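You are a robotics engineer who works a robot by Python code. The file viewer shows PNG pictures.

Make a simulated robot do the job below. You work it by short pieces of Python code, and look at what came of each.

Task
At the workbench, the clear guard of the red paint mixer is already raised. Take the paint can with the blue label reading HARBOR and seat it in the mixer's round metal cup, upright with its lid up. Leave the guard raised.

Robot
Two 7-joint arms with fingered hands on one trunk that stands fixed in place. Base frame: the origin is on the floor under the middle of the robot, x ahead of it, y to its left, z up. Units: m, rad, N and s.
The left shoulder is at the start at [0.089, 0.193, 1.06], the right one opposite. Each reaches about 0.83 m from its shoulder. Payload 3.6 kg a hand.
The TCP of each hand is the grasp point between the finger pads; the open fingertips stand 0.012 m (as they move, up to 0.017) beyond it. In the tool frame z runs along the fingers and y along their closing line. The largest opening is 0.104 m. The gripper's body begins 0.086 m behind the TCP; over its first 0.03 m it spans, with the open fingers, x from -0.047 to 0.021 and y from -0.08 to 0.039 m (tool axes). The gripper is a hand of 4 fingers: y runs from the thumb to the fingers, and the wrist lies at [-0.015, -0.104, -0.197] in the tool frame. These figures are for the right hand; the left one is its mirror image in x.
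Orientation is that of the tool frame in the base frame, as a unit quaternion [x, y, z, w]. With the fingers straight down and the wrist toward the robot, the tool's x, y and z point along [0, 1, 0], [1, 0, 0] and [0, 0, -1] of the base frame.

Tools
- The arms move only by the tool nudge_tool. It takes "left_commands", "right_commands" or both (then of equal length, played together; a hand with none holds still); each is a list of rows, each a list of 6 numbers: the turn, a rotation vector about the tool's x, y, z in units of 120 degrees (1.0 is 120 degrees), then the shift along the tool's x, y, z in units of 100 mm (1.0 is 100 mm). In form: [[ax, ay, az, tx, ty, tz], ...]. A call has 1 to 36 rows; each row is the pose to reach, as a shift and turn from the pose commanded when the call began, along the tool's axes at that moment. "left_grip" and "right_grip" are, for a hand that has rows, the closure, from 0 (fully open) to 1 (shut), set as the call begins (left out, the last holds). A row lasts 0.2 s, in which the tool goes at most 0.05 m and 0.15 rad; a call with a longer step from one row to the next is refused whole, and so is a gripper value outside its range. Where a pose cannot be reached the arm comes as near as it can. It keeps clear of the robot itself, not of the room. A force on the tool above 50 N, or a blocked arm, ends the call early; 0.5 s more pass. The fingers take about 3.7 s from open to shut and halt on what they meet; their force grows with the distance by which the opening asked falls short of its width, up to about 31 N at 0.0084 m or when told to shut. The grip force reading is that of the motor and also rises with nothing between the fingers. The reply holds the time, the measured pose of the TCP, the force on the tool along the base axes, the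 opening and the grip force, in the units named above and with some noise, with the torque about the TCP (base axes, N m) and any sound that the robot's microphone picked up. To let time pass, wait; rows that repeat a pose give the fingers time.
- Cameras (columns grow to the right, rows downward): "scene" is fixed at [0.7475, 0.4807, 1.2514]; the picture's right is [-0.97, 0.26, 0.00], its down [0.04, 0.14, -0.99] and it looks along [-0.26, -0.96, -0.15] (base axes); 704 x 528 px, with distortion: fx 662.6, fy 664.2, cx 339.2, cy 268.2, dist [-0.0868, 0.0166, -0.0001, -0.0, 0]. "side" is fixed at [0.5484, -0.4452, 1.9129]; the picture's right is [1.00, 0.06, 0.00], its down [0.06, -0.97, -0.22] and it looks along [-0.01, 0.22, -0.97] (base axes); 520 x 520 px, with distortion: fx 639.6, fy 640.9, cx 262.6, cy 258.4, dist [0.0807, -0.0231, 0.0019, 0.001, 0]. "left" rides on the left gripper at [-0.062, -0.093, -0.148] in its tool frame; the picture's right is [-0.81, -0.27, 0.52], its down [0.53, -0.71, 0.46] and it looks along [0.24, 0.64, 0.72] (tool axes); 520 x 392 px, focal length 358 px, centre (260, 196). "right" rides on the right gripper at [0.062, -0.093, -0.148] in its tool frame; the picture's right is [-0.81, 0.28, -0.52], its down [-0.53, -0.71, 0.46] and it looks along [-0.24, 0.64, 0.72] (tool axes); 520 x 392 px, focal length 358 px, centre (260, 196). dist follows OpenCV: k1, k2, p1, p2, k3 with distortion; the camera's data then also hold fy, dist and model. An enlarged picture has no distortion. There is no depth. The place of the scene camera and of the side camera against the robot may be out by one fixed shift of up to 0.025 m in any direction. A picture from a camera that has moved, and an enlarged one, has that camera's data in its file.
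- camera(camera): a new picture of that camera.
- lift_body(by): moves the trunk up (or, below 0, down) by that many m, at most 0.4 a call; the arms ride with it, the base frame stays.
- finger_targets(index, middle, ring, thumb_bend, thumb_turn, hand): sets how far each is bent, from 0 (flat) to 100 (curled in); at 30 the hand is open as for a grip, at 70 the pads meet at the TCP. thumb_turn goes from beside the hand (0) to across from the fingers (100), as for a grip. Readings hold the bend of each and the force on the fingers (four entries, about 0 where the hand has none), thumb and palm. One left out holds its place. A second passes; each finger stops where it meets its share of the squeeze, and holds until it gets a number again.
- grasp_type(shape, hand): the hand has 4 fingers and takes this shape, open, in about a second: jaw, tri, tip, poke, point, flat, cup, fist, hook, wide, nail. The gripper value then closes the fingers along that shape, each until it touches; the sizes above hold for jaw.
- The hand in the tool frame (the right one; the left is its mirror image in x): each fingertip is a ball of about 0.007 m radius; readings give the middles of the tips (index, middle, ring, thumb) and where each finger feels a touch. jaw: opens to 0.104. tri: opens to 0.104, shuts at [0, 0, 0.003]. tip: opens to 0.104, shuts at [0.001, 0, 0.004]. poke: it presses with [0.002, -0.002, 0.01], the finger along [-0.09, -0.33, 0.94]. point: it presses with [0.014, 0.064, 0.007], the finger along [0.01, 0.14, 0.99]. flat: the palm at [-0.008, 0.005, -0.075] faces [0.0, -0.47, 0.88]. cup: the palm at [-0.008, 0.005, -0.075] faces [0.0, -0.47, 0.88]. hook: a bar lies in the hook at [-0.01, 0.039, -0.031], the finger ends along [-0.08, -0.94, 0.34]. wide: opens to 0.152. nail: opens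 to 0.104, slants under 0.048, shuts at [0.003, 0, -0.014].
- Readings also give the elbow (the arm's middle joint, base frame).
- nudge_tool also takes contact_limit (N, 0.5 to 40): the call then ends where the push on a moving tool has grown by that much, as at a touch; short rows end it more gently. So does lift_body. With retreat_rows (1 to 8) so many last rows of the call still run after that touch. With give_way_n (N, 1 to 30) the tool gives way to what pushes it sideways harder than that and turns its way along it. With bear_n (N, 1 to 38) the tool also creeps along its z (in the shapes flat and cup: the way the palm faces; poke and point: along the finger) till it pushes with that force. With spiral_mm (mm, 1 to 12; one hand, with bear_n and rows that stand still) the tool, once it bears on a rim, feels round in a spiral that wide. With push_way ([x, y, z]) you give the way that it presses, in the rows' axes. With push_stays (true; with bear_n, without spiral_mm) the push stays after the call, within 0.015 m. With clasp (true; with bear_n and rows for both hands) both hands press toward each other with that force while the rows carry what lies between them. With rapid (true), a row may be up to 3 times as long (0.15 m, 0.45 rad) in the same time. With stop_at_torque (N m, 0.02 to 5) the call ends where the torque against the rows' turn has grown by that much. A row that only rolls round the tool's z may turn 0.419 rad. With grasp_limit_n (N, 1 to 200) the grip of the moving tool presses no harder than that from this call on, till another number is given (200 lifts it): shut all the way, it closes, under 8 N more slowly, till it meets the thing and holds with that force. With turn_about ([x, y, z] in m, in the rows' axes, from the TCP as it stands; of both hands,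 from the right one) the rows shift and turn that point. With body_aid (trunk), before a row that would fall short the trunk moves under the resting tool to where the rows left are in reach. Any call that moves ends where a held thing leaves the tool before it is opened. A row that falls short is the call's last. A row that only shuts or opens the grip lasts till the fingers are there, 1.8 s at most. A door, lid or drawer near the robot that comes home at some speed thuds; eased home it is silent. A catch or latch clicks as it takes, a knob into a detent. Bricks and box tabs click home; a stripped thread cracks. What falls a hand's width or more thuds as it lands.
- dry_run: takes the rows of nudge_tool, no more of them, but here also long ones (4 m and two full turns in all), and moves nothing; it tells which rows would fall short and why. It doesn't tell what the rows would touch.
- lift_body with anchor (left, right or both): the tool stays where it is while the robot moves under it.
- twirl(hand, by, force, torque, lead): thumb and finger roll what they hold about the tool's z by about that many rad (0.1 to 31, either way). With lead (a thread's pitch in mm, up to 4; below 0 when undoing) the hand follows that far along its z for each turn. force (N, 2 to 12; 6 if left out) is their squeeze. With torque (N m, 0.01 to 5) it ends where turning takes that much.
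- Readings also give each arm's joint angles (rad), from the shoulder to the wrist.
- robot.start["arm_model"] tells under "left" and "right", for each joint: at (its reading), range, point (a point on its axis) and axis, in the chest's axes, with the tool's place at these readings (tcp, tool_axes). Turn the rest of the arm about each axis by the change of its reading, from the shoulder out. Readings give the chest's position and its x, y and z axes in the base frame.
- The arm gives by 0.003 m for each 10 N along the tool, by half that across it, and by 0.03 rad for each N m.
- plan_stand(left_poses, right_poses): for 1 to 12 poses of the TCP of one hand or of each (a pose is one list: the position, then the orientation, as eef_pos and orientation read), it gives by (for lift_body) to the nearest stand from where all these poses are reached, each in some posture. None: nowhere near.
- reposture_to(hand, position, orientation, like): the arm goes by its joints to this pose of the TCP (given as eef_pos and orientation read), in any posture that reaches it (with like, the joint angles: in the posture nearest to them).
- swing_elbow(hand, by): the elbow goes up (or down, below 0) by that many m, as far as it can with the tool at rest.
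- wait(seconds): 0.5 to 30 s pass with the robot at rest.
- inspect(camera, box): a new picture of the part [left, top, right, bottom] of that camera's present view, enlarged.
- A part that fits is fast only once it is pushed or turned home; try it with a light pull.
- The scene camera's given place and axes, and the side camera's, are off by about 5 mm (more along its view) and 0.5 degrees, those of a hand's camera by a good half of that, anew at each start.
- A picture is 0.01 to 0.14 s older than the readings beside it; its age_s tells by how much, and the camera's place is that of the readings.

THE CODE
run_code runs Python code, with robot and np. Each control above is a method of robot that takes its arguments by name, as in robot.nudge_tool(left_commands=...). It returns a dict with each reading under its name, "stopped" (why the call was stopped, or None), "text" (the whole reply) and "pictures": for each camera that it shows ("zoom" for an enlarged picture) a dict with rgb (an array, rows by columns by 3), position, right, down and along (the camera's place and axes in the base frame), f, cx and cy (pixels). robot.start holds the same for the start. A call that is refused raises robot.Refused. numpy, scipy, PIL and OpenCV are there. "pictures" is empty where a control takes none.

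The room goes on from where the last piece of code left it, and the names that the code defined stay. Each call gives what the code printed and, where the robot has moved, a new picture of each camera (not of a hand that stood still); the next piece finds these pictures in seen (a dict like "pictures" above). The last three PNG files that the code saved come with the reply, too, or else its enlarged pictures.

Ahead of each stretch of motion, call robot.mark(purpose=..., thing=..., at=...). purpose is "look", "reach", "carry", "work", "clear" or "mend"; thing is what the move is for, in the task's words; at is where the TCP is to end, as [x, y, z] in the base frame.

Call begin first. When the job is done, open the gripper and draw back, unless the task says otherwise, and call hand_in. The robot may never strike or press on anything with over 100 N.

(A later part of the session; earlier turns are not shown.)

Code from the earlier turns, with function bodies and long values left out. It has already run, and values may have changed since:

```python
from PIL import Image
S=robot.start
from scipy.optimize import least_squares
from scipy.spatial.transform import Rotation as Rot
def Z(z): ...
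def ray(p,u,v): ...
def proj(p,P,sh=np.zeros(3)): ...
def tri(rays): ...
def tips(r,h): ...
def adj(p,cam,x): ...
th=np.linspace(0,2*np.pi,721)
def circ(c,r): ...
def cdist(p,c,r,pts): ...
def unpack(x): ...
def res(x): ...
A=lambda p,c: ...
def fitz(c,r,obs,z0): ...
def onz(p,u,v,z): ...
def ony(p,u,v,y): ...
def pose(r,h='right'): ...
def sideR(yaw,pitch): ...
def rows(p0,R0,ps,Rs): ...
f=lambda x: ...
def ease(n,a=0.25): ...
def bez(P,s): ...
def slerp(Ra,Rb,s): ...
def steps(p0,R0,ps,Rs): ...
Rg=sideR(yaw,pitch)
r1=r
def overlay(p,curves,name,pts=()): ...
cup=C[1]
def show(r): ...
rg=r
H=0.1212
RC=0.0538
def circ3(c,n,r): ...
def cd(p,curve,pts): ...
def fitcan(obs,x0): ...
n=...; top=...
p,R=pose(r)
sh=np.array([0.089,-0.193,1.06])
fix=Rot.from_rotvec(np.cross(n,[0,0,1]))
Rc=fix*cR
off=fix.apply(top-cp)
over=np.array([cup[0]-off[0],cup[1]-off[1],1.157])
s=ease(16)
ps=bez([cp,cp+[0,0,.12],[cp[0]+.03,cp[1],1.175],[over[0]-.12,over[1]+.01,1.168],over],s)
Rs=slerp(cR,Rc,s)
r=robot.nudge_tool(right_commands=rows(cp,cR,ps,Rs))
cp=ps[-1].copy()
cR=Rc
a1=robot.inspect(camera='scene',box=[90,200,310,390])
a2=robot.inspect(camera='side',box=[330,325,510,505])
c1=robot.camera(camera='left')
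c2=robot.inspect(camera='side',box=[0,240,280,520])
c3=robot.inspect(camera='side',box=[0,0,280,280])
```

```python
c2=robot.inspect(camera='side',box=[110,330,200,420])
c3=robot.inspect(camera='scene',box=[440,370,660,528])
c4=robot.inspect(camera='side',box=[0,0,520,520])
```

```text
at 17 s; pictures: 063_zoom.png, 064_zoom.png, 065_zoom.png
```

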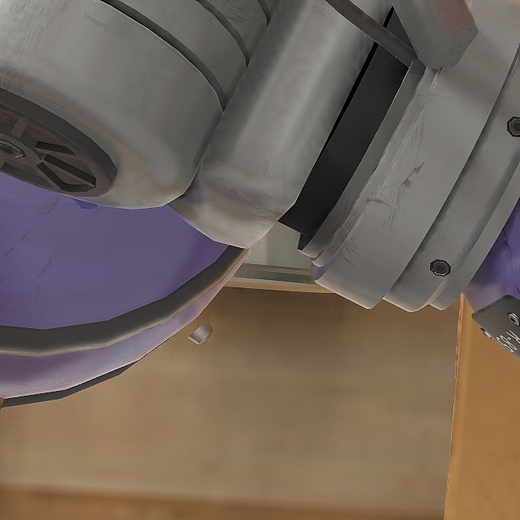

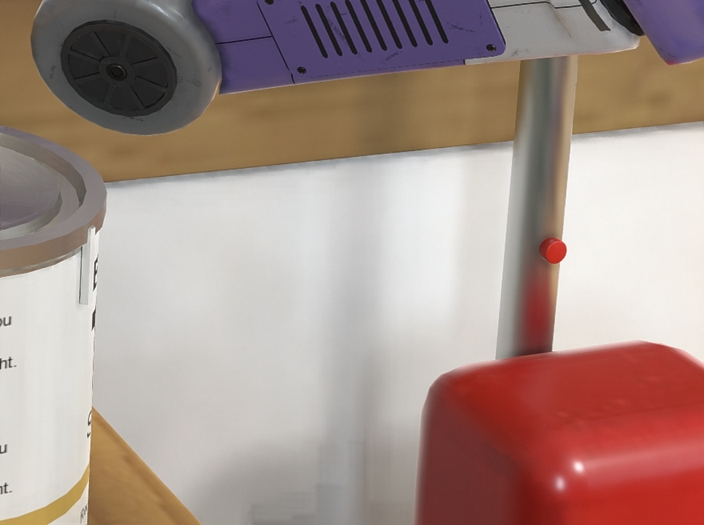

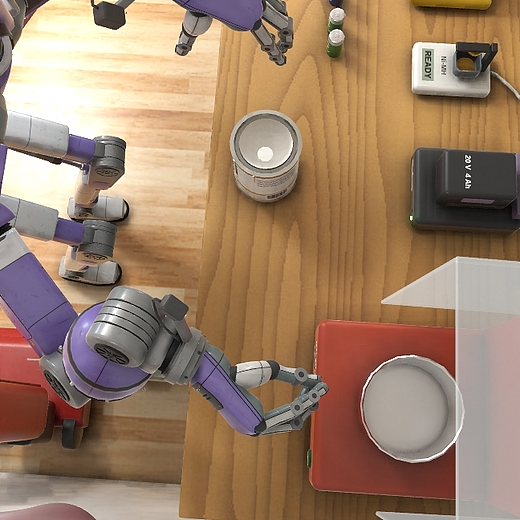

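```python
C2=A(Z(c2),'side')
for z in (0.0,0.054,0.108): print(onz(C2,270,289,z))
down=Rot.from_matrix(np.array([[0,1,0],[1,0,0],[0,0,-1.]]))
for yw in (-90,-45,0,45,90,180):
  for tilt in (0,15,28):
    R=Rot.from_euler('z',yw,degrees=True)*down*Rot.from_euler('x',tilt,degrees=True)
    try:
        q=robot.plan_stand(right_poses=[[0.24,-0.33,0.05]+list(map(float,R.as_quat()))])
        print(yw,tilt,R.apply([-0.015,-0.104,-0.197]),q['text'])
    except robot.Refused as e: print(yw,tilt,e)
```

```text
[ 0.2302 -0.4059  0.    ]
[ 0.2391 -0.4075  0.054 ]
[ 0.248  -0.4092  0.108 ]
-90 0 [-0.015  0.104  0.197] by: None
-90 15 [-0.015   0.0495  0.2172] by: None
-90 28 [-0.015  -0.0007  0.2228] by: None
-45 0 [-0.0841  0.0629  0.197 ] by: None
-45 15 [-0.0456  0.0244  0.2172] by: None
-45 28 [-0.0101 -0.0111  0.2228] by: None
0 0 [-0.104 -0.015  0.197] by: None
0 15 [-0.0495 -0.015   0.2172] by: None
0 28 [ 0.0007 -0.015   0.2228] by: None
45 0 [-0.0629 -0.0841  0.197 ] by: None
45 15 [-0.0244 -0.0456  0.2172] by: None
45 28 [ 0.0111 -0.0101  0.2228] by: None
90 0 [ 0.015 -0.104  0.197] by: None
90 15 [ 0.015  -0.0495  0.2172] by: None
90 28 [0.015  0.0007 0.2228] by: None
180 0 [0.104 0.015 0.197] by: None
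180 15 [0.0495 0.015  0.2172] by: None
180 28 [-0.0007  0.015   0.2228] by: None
at 17 s; pictures: scene, right, side
```

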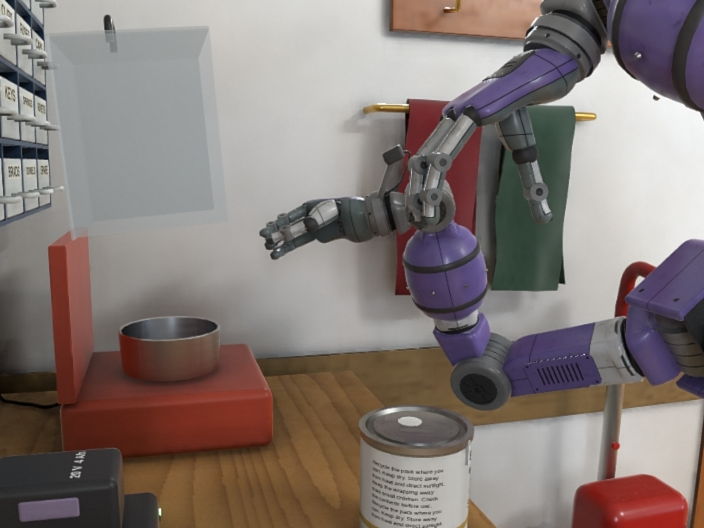

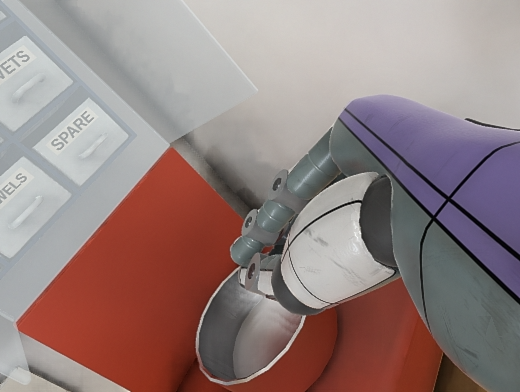

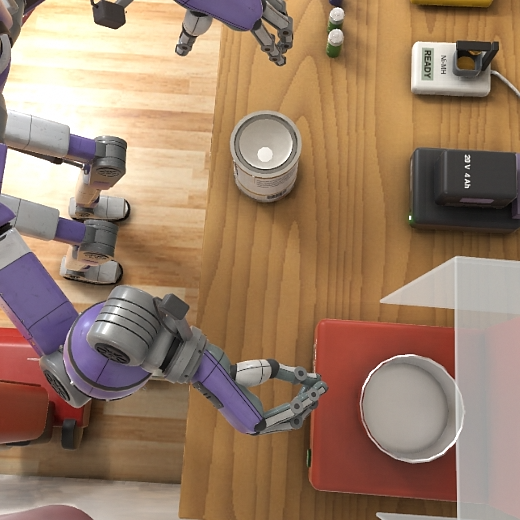

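```python
import time
def ps_ok(p,R,h='right'):
    q=robot.plan_stand(**{h+'_poses':[list(map(float,p))+list(map(float,R.as_quat()))]});return q['by']
t0=time.time()
for xy in ((0.24,-0.35),(0.15,-0.25)):
  for yw in (-90,0,90):
    R=Rot.from_euler('z',yw,degrees=True)*down*Rot.from_euler('x',28,degrees=True)
    print(xy,yw,[(z,ps_ok([*xy,z],R)) for z in (0.05,0.1,0.15,0.2,0.3,0.4)],time.time()-t0)
```

```text
(0.24, -0.35) -90 [(0.05, None), (0.1, -0.2), (0.15, -0.2), (0.2, -0.2), (0.3, -0.1), (0.4, 0.0)] 0.9495711326599121
(0.24, -0.35) 0 [(0.05, None), (0.1, -0.2), (0.15, -0.2), (0.2, -0.2), (0.3, -0.1), (0.4, -0.1)] 1.971803903579712
(0.24, -0.35) 90 [(0.05, None), (0.1, -0.2), (0.15, -0.2), (0.2, -0.2), (0.3, -0.1), (0.4, -0.1)] 2.950226306915283
(0.15, -0.25) -90 [(0.05, None), (0.1, -0.2), (0.15, -0.2), (0.2, -0.2), (0.3, -0.1), (0.4, 0.0)] 3.8957786560058594
(0.15, -0.25) 0 [(0.05, None), (0.1, -0.2), (0.15, -0.2), (0.2, -0.2), (0.3, -0.1), (0.4, 0.0)] 4.802208185195923
(0.15, -0.25) 90 [(0.05, None), (0.1, -0.2), (0.15, -0.2), (0.2, -0.2), (0.3, -0.1), (0.4, 0.0)] 5.742018222808838
at 17 s; pictures: scene, side
```

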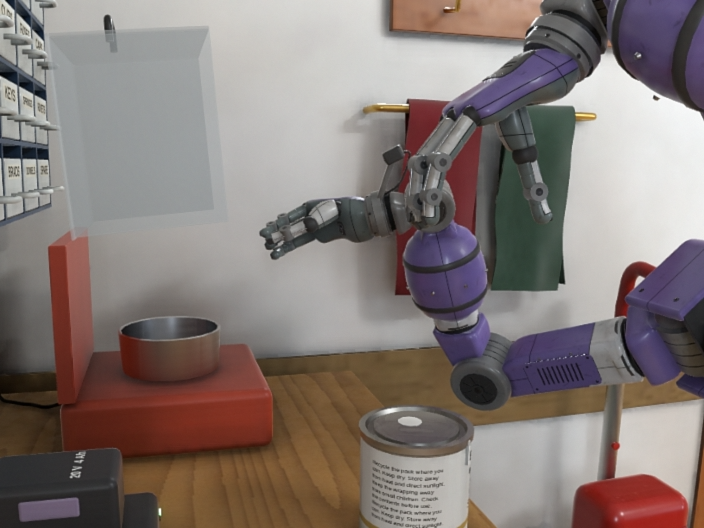

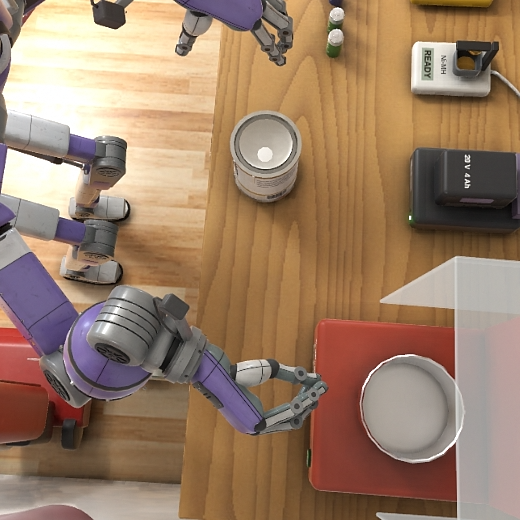

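```python
AM=S['arm_model']
def chest(r): return np.array(r['chest position']),np.array(r['chest axes']).T
def fk(h,q,ch):
    m=AM[h];P=np.array(m['point'],float);Ax=np.array(m['axis'],float);tcp=np.array(m['tcp'],float);T=np.array(m['tool_axes'],float).T
    Ax/=np.linalg.norm(Ax,axis=1)[:,None]
    for i in range(7):
        Rm=Rot.from_rotvec(Ax[i]*(q[i]-m['at'][i])).as_matrix();o=P[i].copy()
        P[i+1:]=(P[i+1:]-o)@Rm.T+o;Ax[i+1:]=Ax[i+1:]@Rm.T;tcp=Rm@(tcp-o)+o;T=Rm@T
    c,M=ch
    return P@M.T+c,M@tcp+c,Rot.from_matrix(M@T)
for rr in (S,r1,rg,r):
    P,t,R=fk('right',rr['right_joint angles'],chest(rr))
    print(t,rr['right_eef_pos'],(R.inv()*pose(rr)[1]).magnitude(),P[3],rr['right_elbow'],R.inv().apply(P[5]-t),R.inv().apply(P[6]-t))
for h in ('right','left'):
    P,t,R=fk(h,np.zeros(7),(np.zeros(3),np.eye(3)));print(P,t,R.as_matrix().T)
h1=robot.inspect(camera='side',box=[0,0,130,130])
h2=robot.inspect(camera='side',box=[0,110,170,300])
```

```text
[ 0.3508 -0.4145  1.2755] [0.3493, -0.4158, 1.2752] 0.002465579749738202 [ 0.064  -0.4415  1.2481] [0.064, -0.4424, 1.2509] [-0.015  -0.1044 -0.1973] [-0.015  -0.0713 -0.1533]
[ 0.4557 -0.4456  1.0501] [0.4548, -0.4461, 1.0499] 0.0020949004335594655 [ 0.1433 -0.3998  0.8315] [0.1451, -0.4004, 0.8322] [-0.015  -0.1045 -0.1973] [-0.015  -0.0713 -0.1533]
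[ 0.5216 -0.4248  0.9999] [0.5205, -0.4252, 1.0012] 0.0019785198578304635 [ 0.1539 -0.3672  0.8085] [0.1546, -0.3662, 0.8083] [-0.015  -0.1045 -0.1973] [-0.015  -0.0713 -0.1533]
[ 0.6053 -0.4321  1.163 ] [0.6045, -0.4331, 1.1616] 0.0024717536203420344 [ 0.2743 -0.4199  0.95  ] [0.2726, -0.419, 0.9498] [-0.0149 -0.1045 -0.1973] [-0.015  -0.0713 -0.1533]
[[ 0.02   -0.1246  0.    ]
 [ 0.02   -0.1926  0.    ]
 [ 0.02   -0.1926 -0.0937]
 [ 0.0492 -0.1926 -0.312 ]
 [ 0.0199 -0.1925 -0.4041]
 [ 0.02   -0.1925 -0.6   ]
 [ 0.0199 -0.1925 -0.6551]] [-0.0154 -0.1775 -0.8204] [[ 0.0001  1.     -0.    ]
 [ 0.7986 -0.0001 -0.6019]
 [-0.6019  0.0001 -0.7986]]
[[ 0.02    0.1246  0.    ]
 [ 0.02    0.1926  0.    ]
 [ 0.02    0.1926 -0.0936]
 [ 0.0491  0.1926 -0.312 ]
 [ 0.0199  0.1926 -0.4042]
 [ 0.0199  0.1926 -0.6   ]
 [ 0.0199  0.1926 -0.655 ]] [-0.0153  0.1777 -0.8204] [[ 0.0002  1.      0.    ]
 [ 0.7986 -0.0001 -0.6018]
 [-0.6018  0.0001 -0.7986]]
at 17 s; pictures: 122_zoom.png, 123_zoom.png
```

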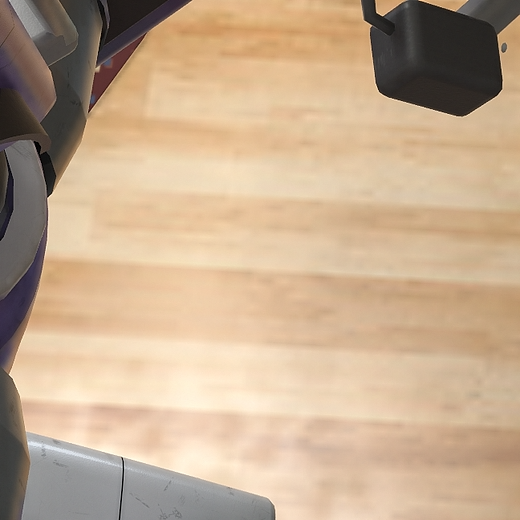

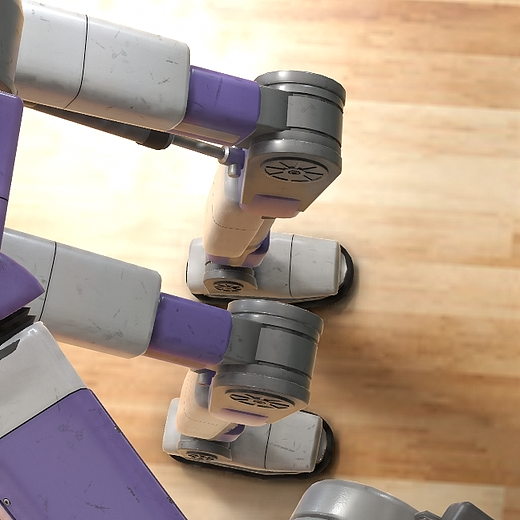

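```python
def box_d(P,lo,hi):
    q=np.maximum(np.array(lo)-P,P-np.array(hi));return np.linalg.norm(np.maximum(q,0),axis=1)+np.minimum(q.max(1),0)
OBS={'bench':([.43,-.62,0],[1.2,1.5,.9]),'wall':([-2,-2,0],[2,-.68,3]),'towel':([0,-.7,1.02],[.42,-.595,1.4]),
     'vacbody':([-.25,-.58,0],[.03,-.41,.68]),'vacbase':([-.3,-.62,0],[.06,-.29,.14]),'vachandle':([-.25,-.58,.6],[-.03,-.47,1.1]),
     'mixer':([.615,-.572,.9],[.88,-.33,.982]),'cup':([.675,-.52,.98],[.815,-.38,1.04]),'trim':([.47,-.135,.9],[.582,-.025,1.025]),
     'guardL':([.668,-.342,1.175],[.87,-.333,1.43]),'guardR':([.668,-.569,1.175],[.87,-.56,1.43]),'floor':([-2,-2,-1],[2,2,0]),
     'bottles':([.58,0.05,.9],[.68,.3,.97])}
HP=np.array([[-.015,-.071,-.153,.035],[-.013,-.04,-.12,.038],[-.012,0,-.1,.038],[-.012,.03,-.08,.035],[-.011,.066,-.05,.028],[-.011,.082,-.018,.026],[.008,-.045,-.052,.018],[0,-.083,-.015,.012],[0,-.06,0,.012],[-.011,.06,0,.026],[.062,-.093,-.148,.028]])
def spheres(h,q,ch):
    P,t,R=fk(h,q,ch);hp=HP[:,:3]*([1,1,1] if h=='right' else [-1,1,1])
    u=np.linspace(.3,1,5)[:,None];up=P[1]+u*(P[3]-P[1]);u=np.linspace(0,1,5)[:,None];fo=P[4]+u*(P[5]-P[4])
    return np.vstack([up,fo,t+R.apply(hp)]),np.r_[[.055,.05,.045,.045,.045],[.045,.058,.058,.05,.048],HP[:,3]]
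def clear(h,q,ch,skip=()):
    Cn,rad=spheres(h,q,ch);best=(9,None,None)
    for k,(lo,hi) in OBS.items():
        if k in skip: continue
        d=box_d(Cn,lo,hi)-rad
        if d.min()<best[0]: best=(round(float(d.min()),3),k,int(d.argmin()))
    return best
def ik(h,p,R,ch,q0,w=0.01):
    rg_=np.array(AM[h]['range']);q0=np.array(q0,float)
    def f(q):
        P,t,Rq=fk(h,q,ch);return np.r_[(t-p)*10,(R.inv()*Rq).as_rotvec()*2,w*(q-q0)]
    s=least_squares(f,np.clip(q0,rg_[:,0]+.03,rg_[:,1]-.03),bounds=(rg_[:,0]+.02,rg_[:,1]-.02));return s.x,np.linalg.norm(f(s.x)[:6])
ch=chest(r);pr,Rr=pose(r);pl,Rl=pose(r,'left')
N=28;s=ease(N)
Rend=down*Rot.from_euler('x',10,degrees=True)
psR=bez([pr,[.36,-.42,1.13],[.30,-.40,.9],[.27,-.35,.50]],s);RsR=slerp(Rr,Rend,np.clip(s/0.9,0,1))
psL=bez([pl,[.40,.35,1.28],[.30,.62,1.05],[.24,.38,.58]],s);RsL=slerp(Rl,Rend,s)
for h,ps_,Rs_,q in (('right',psR,RsR,r['right_joint angles']),('left',psL,RsL,r['left_joint angles'])):
    for i in range(N):
        q,e=ik(h,ps_[i],Rs_[i],ch,q)
        if i%2: print(h,i,ps_[i],q.round(2),round(e,3),fk(h,q,ch)[0][3],clear(h,q,ch))
print(steps(pr,Rr,psR,RsR),steps(pl,Rl,psL,RsL))
print(robot.dry_run(right_commands=rows(pr,Rr,psR,RsR),left_commands=rows(pl,Rl,psL,RsL))['text'])
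```

```text
right 1 [ 0.5889 -0.4322  1.1593] [ 1.46  0.83  0.15  1.98  0.46 -1.6   1.64] 0.0 [ 0.2638 -0.4266  0.9468] (0.061, 'guardR', 15)
right 3 [ 0.5462 -0.4296  1.1493] [ 1.36  0.89  0.3   2.08  0.61 -1.68  1.55] 0.0 [ 0.2401 -0.4394  0.9401] (0.092, 'towel', 13)
right 5 [ 0.488  -0.4251  1.1246] [ 1.21  0.89  0.55  2.21  0.79 -1.8   1.39] 0.0 [ 0.2146 -0.4438  0.9214] (0.077, 'towel', 13)
right 7 [ 0.432  -0.4191  1.0822] [ 1.06  0.81  0.82  2.33  0.95 -1.94  1.18] 0.0 [ 0.1941 -0.434   0.8905] (0.071, 'towel', 14)
right 9 [ 0.3878 -0.4122  1.0272] [ 0.87  0.72  1.04  2.41  1.09 -1.99  0.99] 0.0 [ 0.1592 -0.4179  0.8543] (0.081, 'towel', 14)
right 11 [ 0.355  -0.4049  0.9647] [ 0.69  0.58  1.17  2.46  1.16 -1.99  0.74] 0.0 [ 0.1214 -0.3869  0.8167] (0.048, 'bench', 19)
right 13 [ 0.3308 -0.3973  0.8984] [ 0.54  0.42  1.21  2.48  1.15 -1.95  0.46] 0.0 [ 0.0822 -0.3446  0.7864] (0.018, 'bench', 15)
right 15 [ 0.3129 -0.3895  0.8302] [ 0.4   0.27  1.16  2.47  1.07 -1.85  0.17] 0.0 [ 0.0404 -0.3008  0.7703] (0.024, 'bench', 15)
right 17 [ 0.2994 -0.3814  0.7609] [ 0.28  0.15  1.05  2.43  0.95 -1.72 -0.09] 0.0 [ 0.0044 -0.2638  0.7672] (0.031, 'bench', 15)
right 19 [ 0.2889 -0.3733  0.6911] [ 0.19  0.07  0.9   2.34  0.8  -1.57 -0.3 ] 0.0 [-0.0205 -0.238   0.7703] (0.036, 'bench', 15)
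right 21 [ 0.2807 -0.3649  0.6214] [ 0.14  0.03  0.75  2.21  0.65 -1.42 -0.47] 0.0 [-0.0327 -0.2228  0.7732] (0.041, 'bench', 15)
right 23 [ 0.2747 -0.3573  0.5587] [ 0.13  0.    0.65  2.06  0.54 -1.26 -0.59] 0.0 [-0.0346 -0.2115  0.773 ] (0.045, 'bench', 15)
right 25 [ 0.2712 -0.3519  0.5154] [ 0.13 -0.02  0.62  1.92  0.53 -1.13 -0.66] 0.0 [-0.032  -0.203   0.7715] (0.049, 'bench', 15)
right 27 [ 0.27 -0.35  0.5 ] [ 0.14 -0.03  0.61  1.87  0.53 -1.08 -0.68] 0.0 [-0.0301 -0.2011  0.7707] (0.05, 'bench', 15)
left 1 [ 0.4778 -0.0291  1.2253] [ 2.91  0.2  -1.31  1.35 -1.54  1.86 -1.98] 0.0 [0.3153 0.2274 1.2743] (0.174, 'trim', 19)
left 3 [0.4657 0.0273 1.2302] [ 2.91  0.36 -1.28  1.48 -1.5   1.9  -2.  ] 0.0 [0.3077 0.2768 1.2685] (0.188, 'trim', 19)
left 5 [0.4469 0.1086 1.23  ] [ 2.91  0.59 -1.24  1.62 -1.45  1.96 -2.07] 0.0 [0.288  0.3427 1.2503] (0.224, 'trim', 19)
left 7 [0.4241 0.198  1.2179] [ 2.91  0.85 -1.23  1.74 -1.4   1.99 -2.2 ] 0.0 [0.2516 0.4082 1.2195] (0.237, 'bottles', 19)
left 9 [0.3991 0.2835 1.1902] [ 2.93  1.12 -1.26  1.84 -1.37  1.99 -2.37] 0.0 [0.2019 0.4607 1.177 ] (0.222, 'bottles', 19)
left 11 [0.3724 0.36   1.1441] [ 2.89  1.39 -1.26  1.92 -1.39  1.97 -2.57] 0.0 [0.1474 0.4944 1.1217] (0.209, 'bottles', 15)
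left 13 [0.345  0.4201 1.0785] [ 2.83  1.67 -1.32  2.01 -1.43  1.89 -2.77] 0.0 [0.083  0.5059 1.0647] (0.149, 'bench', 19)
left 15 [0.3191 0.4573 0.9972] [ 2.79  1.94 -1.45  2.11 -1.5   1.74 -2.96] 0.0 [0.0176 0.4943 1.0144] (0.078, 'bench', 19)
left 17 [0.2963 0.4703 0.9077] [ 2.32  2.15 -1.43  2.25 -1.57  1.32 -2.98] 0.156 [-0.0579  0.4689  1.044 ] (0.024, 'bench', 15)
left 19 [0.2772 0.4634 0.8166] [ 1.31  2.29 -1.33  2.3  -1.57  0.37 -2.98] 0.078 [-0.025   0.4463  1.2046] (0.042, 'bench', 15)
left 21 [0.2614 0.4416 0.7276] [ 1.55  2.11 -1.72  2.27 -2.1   0.36 -2.66] 0.0 [-0.0229  0.4752  1.1365] (0.059, 'bench', 15)
left 23 [0.2495 0.4129 0.6502] [ 1.95  1.99 -2.25  2.22 -2.6   0.43 -2.34] 0.0 [-0.0175  0.4872  1.0667] (0.071, 'bench', 15)
left 25 [0.2424 0.3891 0.5982] [ 2.13  1.86 -2.55  2.14 -2.84  0.43 -2.08] 0.099 [0.0155 0.4966 1.04  ] (0.077, 'bench', 15)
left 27 [0.24 0.38 0.58] [ 2.08  1.76 -2.55  2.1  -2.84  0.41 -2.  ] 0.222 [0.0439 0.5021 1.0405] (0.077, 'bench', 15)
(np.float64(0.035509557234920816), 0.08754513621382566) (np.float64(0.04671842035735248), 0.007617310821453624)
left hand would fall short: row 17, 18, 19, 20, 21, 22, 26, 27, 28 (row 17: joint 1, 7 at its end (1 is at the shoulder); short by 0.011 m and 0.0 rad; another posture of the arm reaches the last pose; with body_aid the robot looks for a place from which the rows are in reach)
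left fingertips at the last pose, as now bent (base frame): [[0.296, 0.373, 0.565], [0.297, 0.39, 0.564], [0.299, 0.407, 0.568], [0.181, 0.379, 0.587]]
right fingertips at the last pose, as now bent (base frame): [[0.273, -0.343, 0.497], [0.273, -0.361, 0.498], [0.273, -0.377, 0.501], [0.265, -0.351, 0.501]]
at 17 s; pictures: scene, side
```

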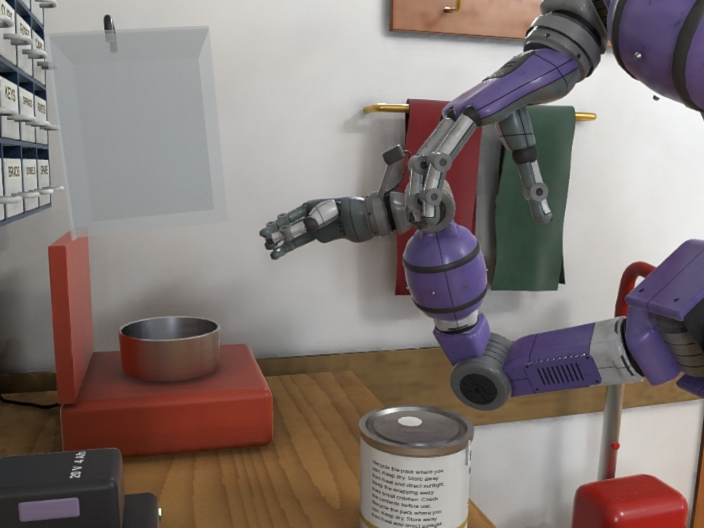

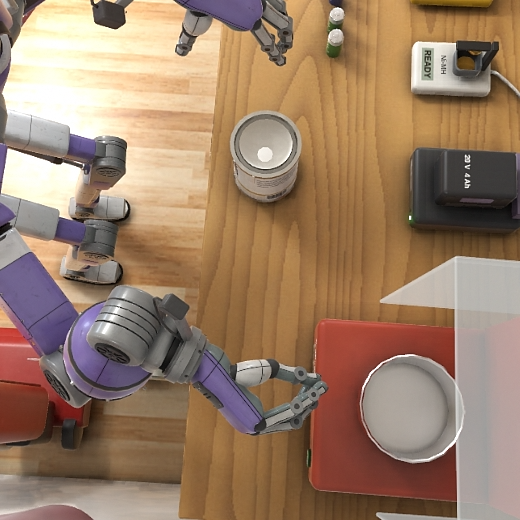

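```python
N=26;s=ease(N)
endR=np.array([.23,-.35,.52])
psR=bez([pr,[.33,-.43,1.15],[.27,-.42,.92],endR],s);RsR=slerp(Rr,Rend,np.clip(s/0.95,0,1))
q=r['right_joint angles'];cl=[]
for i in range(N):
    q,e=ik('right',psR[i],RsR[i],ch,q);cl.append((clear('right',q,ch),round(e,3)))
print(min(cl),max(c[1] for c in cl),steps(pr,Rr,psR,RsR))
d=robot.dry_run(right_commands=rows(pr,Rr,psR,RsR));print(d['text'])
if 'every row' in d['text'] and min(cl)[0][0]>0.03:
    robot.mark(purpose='mend',thing='paint can with the blue HARBOR label',at=[float(v) for v in endR])
    r=robot.nudge_tool(right_commands=rows(pr,Rr,psR,RsR));cp=psR[-1].copy();cR=RsR[-1];show(r)
    c2=robot.inspect(camera='side',box=[80,280,220,420])
```

```text
((0.052, 'bench', 15), np.float64(0.0)) 0.0 (np.float64(0.03898595223048392), 0.08931730496309351)
every row is in reach
right fingertips at the last pose, as now bent (base frame): [[0.233, -0.343, 0.518], [0.233, -0.361, 0.519], [0.233, -0.377, 0.521], [0.225, -0.351, 0.521]]
stopped None
t: 22.9
right_eef_pos: [0.2292, -0.3487, 0.5231]
right_orientation: [0.704, 0.705, -0.062, -0.061]
right_wrist_force: [-0.8, 0.5, 0.4]
right_moment: [-0.04, -0.03, -0.01]
right_finger_gap: 0.0
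right_grasp_force: 3.1
right_shape: wide
right_bend: [70.0, 71.0, 71.0, 71.0, 100.0]
right_finger forces: [0.0, 0.0, 0.0, 0.0, 0.0, 0.0]
right_fingertips: [[0.0059, 0.006, 0.0041], [-0.0106, 0.0047, 0.0025], [-0.0273, 0.0038, 0.0009], [-0.0015, -0.0041, 0.0026]]
right_joint angles: [-0.168, 0.25, 0.41, 1.998, 0.618, -0.885, -0.326]
right_elbow: [-0.1048, -0.2784, 0.8233]
right joints allow a turn about the tool's z of: [0.349, -3.665]
trunk travel left (down, up): [-0.289, 0.247]
chest position: [0.0729, 0.0003, 1.0712]
chest axes: [[0.8209, -0.0001, -0.5711], [0.0, 1.0, -0.0001], [0.5711, 0.0001, 0.8209]]
at 23 s; pictures: scene, right, side, 128_zoom.png
```

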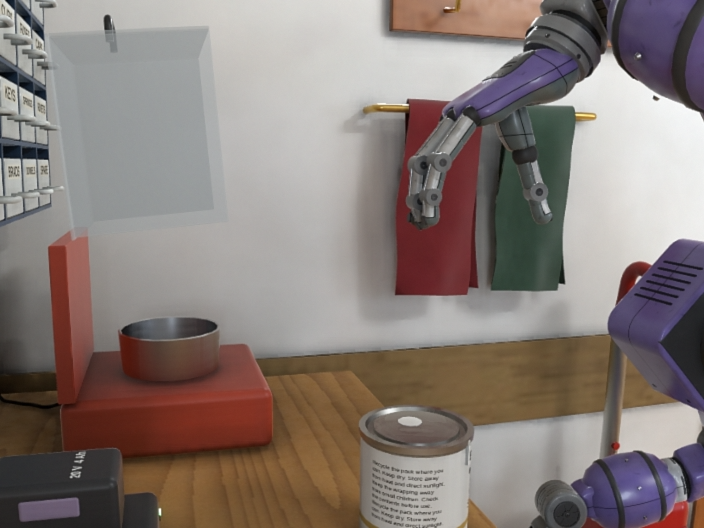

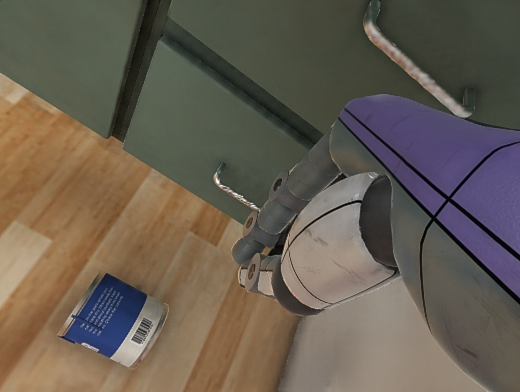

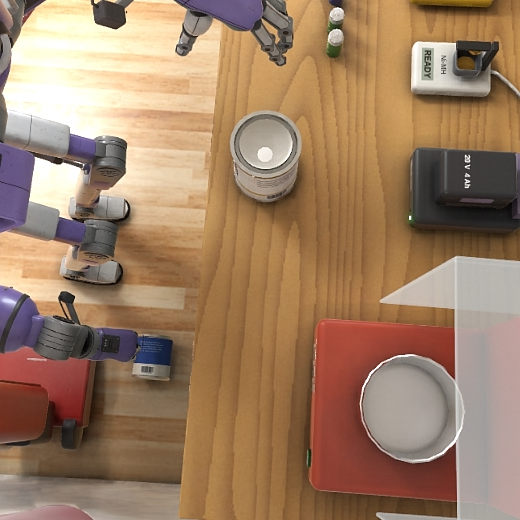

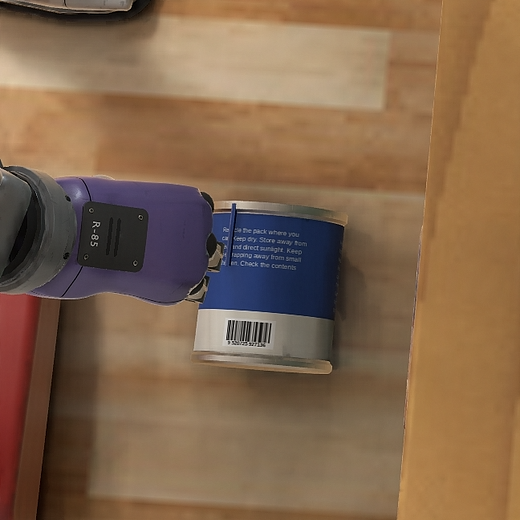

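```python
f1=robot.inspect(camera='side',box=[108,315,196,403])
f2=robot.inspect(camera='right',box=[45,260,185,380])
ch=chest(r)
qL=np.array(r['left_joint angles'])
def jpath(h,qa,qb,ch,n=21,skip=()):
    out=[];ta=fk(h,qa,ch)[1];tb=fk(h,qb,ch)[1];u=(tb-ta)/np.linalg.norm(tb-ta)
    for s_ in np.linspace(0,1,n):
        q=qa+(np.array(qb)-qa)*s_;P,t,R=fk(h,q,ch)
        a=np.clip((t-ta)@u,0,np.linalg.norm(tb-ta))
        out.append((clear(h,q,ch,skip),np.linalg.norm(t-ta-a*u),t,P[3],P[5]))
    return out
for qb in ([1.6,1.2,-0.9,2.0,-1.2,1.7,-1.4],[1.2,1.3,-0.9,2.2,-1.0,1.7,-1.2],[0.0,0.3,-0.4,2.0,-0.6,0.9,0.3]):
    o=jpath('left',qL,qb,ch,11);print(qb)
    for x in o: print('  ',x[0],round(x[1],3),x[2],x[3],x[4])
```

```text
[1.6, 1.2, -0.9, 2.0, -1.2, 1.7, -1.4]
   (0.171, 'trim', 19) 0.0 [ 0.4832 -0.0491  1.2219] [0.3171 0.2088 1.2743] [ 0.3788 -0.0342  1.4191]
   (0.125, 'trim', 19) 0.024 [ 0.4968 -0.0253  1.1849] [0.3397 0.2421 1.2416] [0.4183 0.0074 1.3918]
   (0.085, 'trim', 19) 0.044 [ 0.5052 -0.0005  1.1465] [0.3545 0.2749 1.2052] [0.4516 0.0489 1.358 ]
   (0.06, 'trim', 19) 0.058 [0.5082 0.025  1.1073] [0.3609 0.3068 1.1669] [0.4775 0.0899 1.3191]
   (0.043, 'bottles', 15) 0.067 [0.5055 0.0509 1.068 ] [0.3587 0.3374 1.1287] [0.4954 0.1297 1.2771]
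   (-0.002, 'bottles', 15) 0.071 [0.4969 0.0769 1.0293] [0.3482 0.3663 1.0927] [0.5047 0.1677 1.2336]
   (0.003, 'bottles', 14) 0.068 [0.4826 0.1025 0.9922] [0.3302 0.3933 1.0607] [0.5058 0.2032 1.1906]
   (-0.024, 'bench', 15) 0.059 [0.4628 0.1271 0.9576] [0.3058 0.418  1.0345] [0.4991 0.2358 1.1498]
   (-0.061, 'bench', 15) 0.045 [0.4378 0.1505 0.9263] [0.2767 0.44   1.0153] [0.4856 0.2648 1.1126]
   (-0.05, 'bench', 14) 0.025 [0.4084 0.172  0.8992] [0.2446 0.4593 1.0042] [0.4668 0.2898 1.0801]
   (-0.021, 'bench', 13) 0.0 [0.3752 0.1915 0.8767] [0.2116 0.4754 1.0014] [0.444  0.3106 1.0531]
[1.2, 1.3, -0.9, 2.2, -1.0, 1.7, -1.2]
   (0.171, 'trim', 19) 0.0 [ 0.4832 -0.0491  1.2219] [0.3171 0.2088 1.2743] [ 0.3788 -0.0342  1.4191]
   (0.104, 'trim', 19) 0.041 [ 0.4959 -0.0251  1.1666] [0.3463 0.2452 1.2312] [0.4284 0.009  1.3771]
   (0.047, 'trim', 19) 0.075 [ 0.4986 -0.0001  1.1109] [0.3637 0.2809 1.1829] [0.4676 0.0518 1.3262]
   (0.031, 'bottles', 15) 0.099 [0.4914 0.0254 1.0562] [0.3683 0.3155 1.1328] [0.4946 0.0935 1.2692]
   (0.011, 'bottles', 14) 0.114 [0.4746 0.0509 1.0042] [0.3602 0.3483 1.0846] [0.5086 0.1333 1.2094]
   (-0.026, 'bench', 15) 0.119 [0.4486 0.076  0.9566] [0.3406 0.3791 1.0417] [0.5097 0.1705 1.1499]
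   (-0.052, 'bench', 15) 0.113 [0.4143 0.0998 0.915 ] [0.3116 0.4073 1.007 ] [0.4987 0.2042 1.094 ]
   (-0.035, 'bench', 13) 0.098 [0.373  0.122  0.8809] [0.2759 0.4326 0.9829] [0.4774 0.2339 1.044 ]
   (-0.0, 'bench', 11) 0.073 [0.3263 0.1419 0.8555] [0.2368 0.4546 0.9708] [0.4481 0.2591 1.002 ]
   (0.002, 'bench', 20) 0.04 [0.276  0.1591 0.8395] [0.1981 0.4729 0.9708] [0.4133 0.2793 0.9688]
   (0.009, 'bench', 20) 0.0 [0.224  0.1734 0.8336] [0.1632 0.4874 0.9824] [0.3757 0.2943 0.9448]
[0.0, 0.3, -0.4, 2.0, -0.6, 0.9, 0.3]
   (0.171, 'trim', 19) 0.0 [ 0.4832 -0.0491  1.2219] [0.3171 0.2088 1.2743] [ 0.3788 -0.0342  1.4191]
   (0.056, 'trim', 19) 0.057 [ 0.4806 -0.0923  1.1289] [0.3676 0.2146 1.202 ] [ 0.4433 -0.0284  1.34  ]
   (-0.037, 'trim', 15) 0.091 [ 0.4561 -0.1269  1.0586] [0.3958 0.2205 1.1185] [ 0.4879 -0.0193  1.2521]
   (-0.054, 'trim', 13) 0.111 [ 0.4248 -0.1505  1.0118] [0.3994 0.2267 1.0305] [ 0.5122 -0.0068  1.1593]
   (-0.036, 'trim', 11) 0.121 [ 0.3983 -0.1623  0.9821] [0.3782 0.233  0.9452] [0.5161 0.0087 1.0654]
   (-0.061, 'trim', 20) 0.121 [ 0.3814 -0.1621  0.9595] [0.3337 0.2396 0.8693] [0.4999 0.027  0.9743]
   (-0.06, 'bench', 20) 0.111 [ 0.3724 -0.1511  0.9347] [0.2698 0.2463 0.8093] [0.4645 0.0477 0.89  ]
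   (-0.035, 'bench', 20) 0.092 [ 0.3651 -0.1311  0.9021] [0.1917 0.2531 0.7698] [0.4113 0.0704 0.8166]
   (0.002, 'bench', 17) 0.069 [ 0.3521 -0.104   0.8612] [0.1058 0.2601 0.7542] [0.3432 0.0944 0.7584]
   (0.052, 'bench', 17) 0.038 [ 0.3275 -0.0719  0.8159] [0.0192 0.2671 0.7635] [0.2641 0.1194 0.7187]
   (0.117, 'bench', 19) 0.0 [ 0.2885 -0.0367  0.7724] [-0.0608  0.2742  0.7971] [0.1793 0.1446 0.7002]
at 23 s; pictures: 130_zoom.png, 131_zoom.png
```

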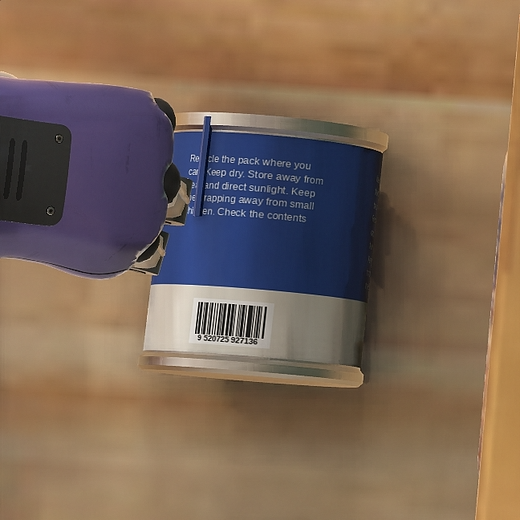

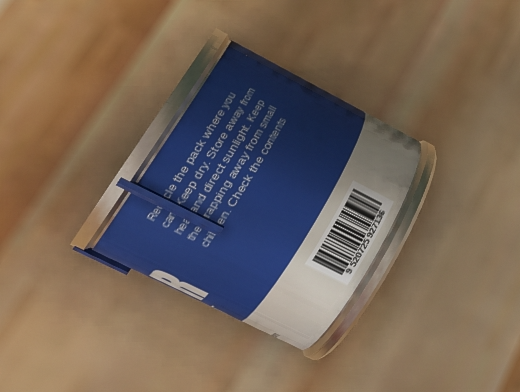

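```python
F1=A(Z(f1),'side');F2=A(Z(f2),'right')
for nm,a,b_ in (('barcode TL',(197,301),(314,258)),('barcode TR',(266,307),(357,189)),('drip top',(208,117),(119,182)),('drip end',(200,215),(222,227))):
    print(nm,tri([ray(F1,*a),ray(F2,*b_)]))
print('side corners',onz(F1,140,368,.054),onz(F1,363,386,.054),onz(F1,389,132,.054))
print('right corners',onz(F2,218,29,.054),onz(F2,70,243,.054),onz(F2,435,146,.054),onz(F2,318,360,.054))
pl,Rl=pose(S,'left');Rl=down
for yw in (0,25,45):
    N=18;s=ease(N);endL=np.array([.24,.47,1.13]);RLe=Rot.from_euler('z',yw,degrees=True)*down
    psL=bez([pl,[.43,.30,1.25],endL],s);RsL=slerp(Rl,RLe,s)
    q=r['left_joint angles'];cl=[]
    for i in range(N):
        q,e=ik('left',psL[i],RsL[i],ch,q);cl.append((clear('left',q,ch),round(e,3)))
    print(yw,min(cl),max(c[1] for c in cl),q,fk('left',q,ch)[0][[3,5]],steps(pl,Rl,psL,RsL))
    print(robot.dry_run(left_commands=rows(pl,Rl,psL,RsL))['text'])
```

```text
barcode TL (array([ 0.1994, -0.375 ,  0.105 ]), [np.float64(0.0018041819200124078), np.float64(0.001804181920012291)])
barcode TR (array([ 0.2322, -0.3763,  0.106 ]), [np.float64(0.002339007345401053), np.float64(0.002339007345400974)])
drip top (array([ 0.1933, -0.2874,  0.0919]), [np.float64(0.0020063016750860078), np.float64(0.0020063016750858664)])
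drip end (array([ 0.195 , -0.3343,  0.0964]), [np.float64(0.0019282355118502737), np.float64(0.0019282355118502667)])
side corners [ 0.1667 -0.4048  0.054 ] [ 0.2753 -0.4064  0.054 ] [ 0.2762 -0.2835  0.054 ]
right corners [ 0.2726 -0.2884  0.054 ] [ 0.1645 -0.2862  0.054 ] [ 0.2715 -0.4109  0.054 ] [ 0.1637 -0.409   0.054 ]
0 ((0.17, 'trim', 19), np.float64(0.0)) 0.213 [ 2.3399  1.8951 -0.6021  1.9014 -1.2466  1.9871 -2.982 ] [[0.0028 0.4938 1.07  ]
 [0.1357 0.4823 1.3269]] (np.float64(0.040698162017631365), 0.0)
left hand would fall short: row 11, 12, 13, 14, 15, 16, 17, 18 (row 11: joint 1, 6 at its end (1 is at the shoulder); short by 0.021 m and 0.0 rad; another posture of the arm reaches the last pose; with body_aid the robot looks for a place from which the rows are in reach)
left fingertips at the last pose, as now bent (base frame): [[0.297, 0.464, 1.127], [0.298, 0.481, 1.126], [0.299, 0.498, 1.13], [0.18, 0.47, 1.128]]
25 ((0.17, 'trim', 19), np.float64(0.0)) 0.436 [ 1.946   2.1713 -0.4408  2.0281 -1.2662  1.7334 -2.6731] [[-0.0662  0.4573  1.1236]
 [ 0.1389  0.4395  1.3272]] (np.float64(0.040698162017631365), 0.029622875416764116)
left hand would fall short: row 8, 9, 10, 11, 12, 13, 14, 15, 16, 17, 18 (row 8: joint 1, 6 at its end (1 is at the shoulder); short by 0.027 m and 0.017 rad; another posture of the arm reaches the last pose; with body_aid the robot looks for a place from which the rows are in reach)
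left fingertips at the last pose, as now bent (base frame): [[0.294, 0.489, 1.127], [0.288, 0.505, 1.126], [0.282, 0.52, 1.13], [0.186, 0.445, 1.128]]
45 ((0.17, 'trim', 19), np.float64(0.0)) 0.661 [ 1.8013  2.2398 -0.3623  2.104  -1.3514  1.7497 -2.3171] [[-0.073   0.444   1.1534]
 [ 0.1555  0.4067  1.3272]] (np.float64(0.040698162017631365), 0.05332117575017526)
left hand would fall short: row 7, 8, 9, 10, 11, 12, 13, 14, 15, 16, 17, 18 (row 7: joint 1, 6 at its end (1 is at the shoulder); short by 0.042 m and 0.052 rad; another posture of the arm reaches the last pose; with body_aid the robot looks for a place from which the rows are in reach)
left fingertips at the last pose, as now bent (base frame): [[0.284, 0.506, 1.127], [0.273, 0.519, 1.126], [0.262, 0.532, 1.13], [0.198, 0.428, 1.128]]
at 23 s; pictures: scene, side
```

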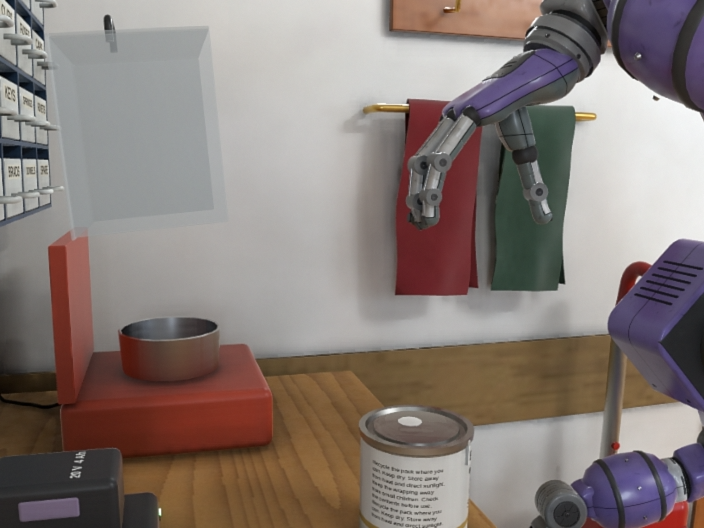

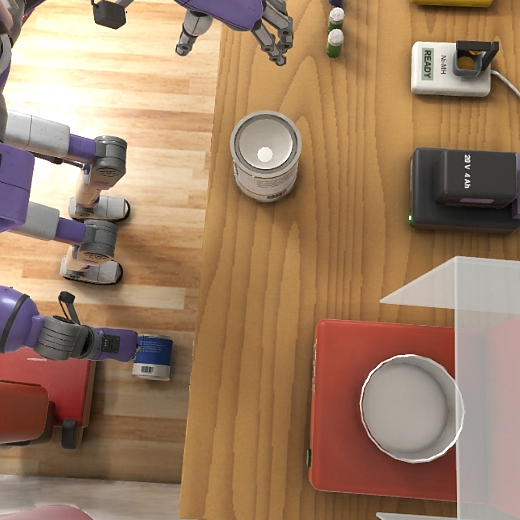

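```python
from math import comb
def capd(P,a,b):
    a=np.array(a);b=np.array(b);t=np.clip((P-a)@(b-a)/((b-a)@(b-a)),0,1);return np.linalg.norm(P-a-t[:,None]*(b-a),axis=1)
def selfd(Cn,rad,ch):
    c,M=ch;L=(Cn-c)@M
    d=np.minimum(box_d(L,[-.15,-.125,-.5],[.14,.125,.07]),np.linalg.norm(L-[.04,0,.25],axis=1)-.13)
    hip=c+M@[0,0,-.5];kz=0.42-(1.07-c[2])*0.3;kx=0.17+(1.07-c[2])*0.3
    for sy in (-.1,.1):
        d=np.minimum(d,capd(Cn,hip+[0,sy,0],[kx,sy,kz])-.07);d=np.minimum(d,capd(Cn,[0,sy,.08],[kx,sy,kz])-.06)
    return (d-rad)[2:]
def bezq(Q,s): m=len(Q)-1;return sum(comb(m,k)*(s**k*(1-s)**(m-k))[:,None]*Q[k] for k in range(m+1))
def envd(Cn,rad,skip=()): return np.min([box_d(Cn,*v) for k,v in OBS.items() if k not in skip],axis=0)-rad
rng=np.array(AM['left']['range']);ss=np.linspace(0,1,13)
def costL(x):
    Q=np.vstack([qL,x.reshape(-1,7)]);qs=bezq(Q,ss);out=[np.diff(qs,axis=0).ravel()*0.5]
    for q in qs[1:]:
        Cn,rad=spheres('left',q,ch)
        out+=[np.maximum(0,.09-envd(Cn,rad))*30,np.maximum(0,.04-selfd(Cn,rad,ch))*30,np.maximum(0,Cn[:,1]+rad-.62)*10]
    out+=[np.maximum(0,Cn[:,0]+rad-.31)*30,[max(0,q[0]-1.6)*5,max(0,abs(q[5])-1.5)*5,max(0,q[3]-2.1)*5,max(0,q[1]-1.1)*5],np.maximum(0,.3-Cn[10:,1])*10]
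    return np.concatenate(out)
qe=np.array([0.6,0.8,-0.4,2.0,-1.0,1.3,-1.0])
x0=np.concatenate([qL+(qe-qL)*k/3 for k in (1,2,3)])
so=least_squares(costL,x0,bounds=(np.tile(rng[:,0]+.15,3),np.tile(rng[:,1]-.15,3)),max_nfev=40)
QL=np.vstack([qL,so.x.reshape(-1,7)]);print(so.cost,QL)
N=24;qs=bezq(QL,ease(N));FK=[fk('left',q,ch) for q in qs]
for i in range(0,N,2): print(i,FK[i][1],FK[i][2].apply([0,0,1]),FK[i][0][3],clear('left',qs[i],ch))
psL=[f[1] for f in FK];RsL=[f[2] for f in FK];print(steps(pl,Rl,psL,RsL))
print(robot.dry_run(left_commands=rows(pl,Rl,psL,RsL))['text'])
```

```text
0.243721317620147 [[ 2.911   0.141  -1.321   1.293  -1.559   1.847  -1.974 ]
 [ 1.9383  1.1328 -0.5318  1.8027 -1.671   1.5725 -2.2326]
 [ 0.5441  0.943   0.5933  2.3619  0.5299  1.8514 -1.8064]
 [-0.4524  0.9873  0.7554  2.0671 -1.2228  1.504  -2.4155]]
0 [ 0.486  -0.0449  1.2201] [-0.0111 -0.0198 -0.9997] [0.3207 0.2151 1.2698] (0.168, 'trim', 19)
2 [ 0.5012 -0.0147  1.2029] [-0.0996 -0.1562 -0.9827] [0.3425 0.2593 1.232 ] (0.146, 'trim', 19)
4 [0.504  0.0324 1.1646] [-0.2674 -0.362  -0.893 ] [0.358  0.3218 1.1564] (0.109, 'trim', 19)
6 [0.4753 0.0794 1.1208] [-0.4562 -0.5284 -0.716 ] [0.3446 0.3743 1.0696] (0.09, 'trim', 19)
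8 [0.4237 0.1191 1.0864] [-0.6176 -0.6078 -0.4991] [0.3066 0.4096 0.9965] (0.091, 'bottles', 15)
10 [0.364  0.1522 1.0631] [-0.7361 -0.6183 -0.2755] [0.2541 0.4323 0.9427] (0.098, 'bench', 15)
12 [0.3101 0.1788 1.0471] [-0.797  -0.6004 -0.0654] [0.1942 0.4463 0.9082] (0.092, 'bench', 14)
14 [0.2722 0.1978 1.0304] [-0.7904 -0.6026  0.1105] [0.1317 0.4544 0.8925] (0.093, 'bench', 13)
16 [0.2536 0.2093 0.9999] [-0.7158 -0.6638  0.2169] [0.0708 0.4588 0.8951] (0.089, 'bench', 9)
18 [0.2477 0.2209 0.9373] [-0.5919 -0.7838  0.1881] [0.0172 0.4613 0.915 ] (0.092, 'bench', 13)
20 [0.2346 0.2506 0.8451] [-0.5007 -0.8655 -0.012 ] [-0.0189  0.4629  0.9434] (0.11, 'bench', 20)
22 [0.2122 0.2884 0.7782] [-0.4987 -0.8421 -0.2056] [-0.0341  0.4641  0.9628] (0.117, 'bench', 20)
(np.float64(0.05119363587317497), 0.16202999718630456)
every row is in reach
left fingertips at the last pose, as now bent (base frame): [[0.238, 0.286, 0.721], [0.226, 0.294, 0.712], [0.216, 0.307, 0.705], [0.178, 0.295, 0.821]]
at 23 s; pictures: scene, side
```

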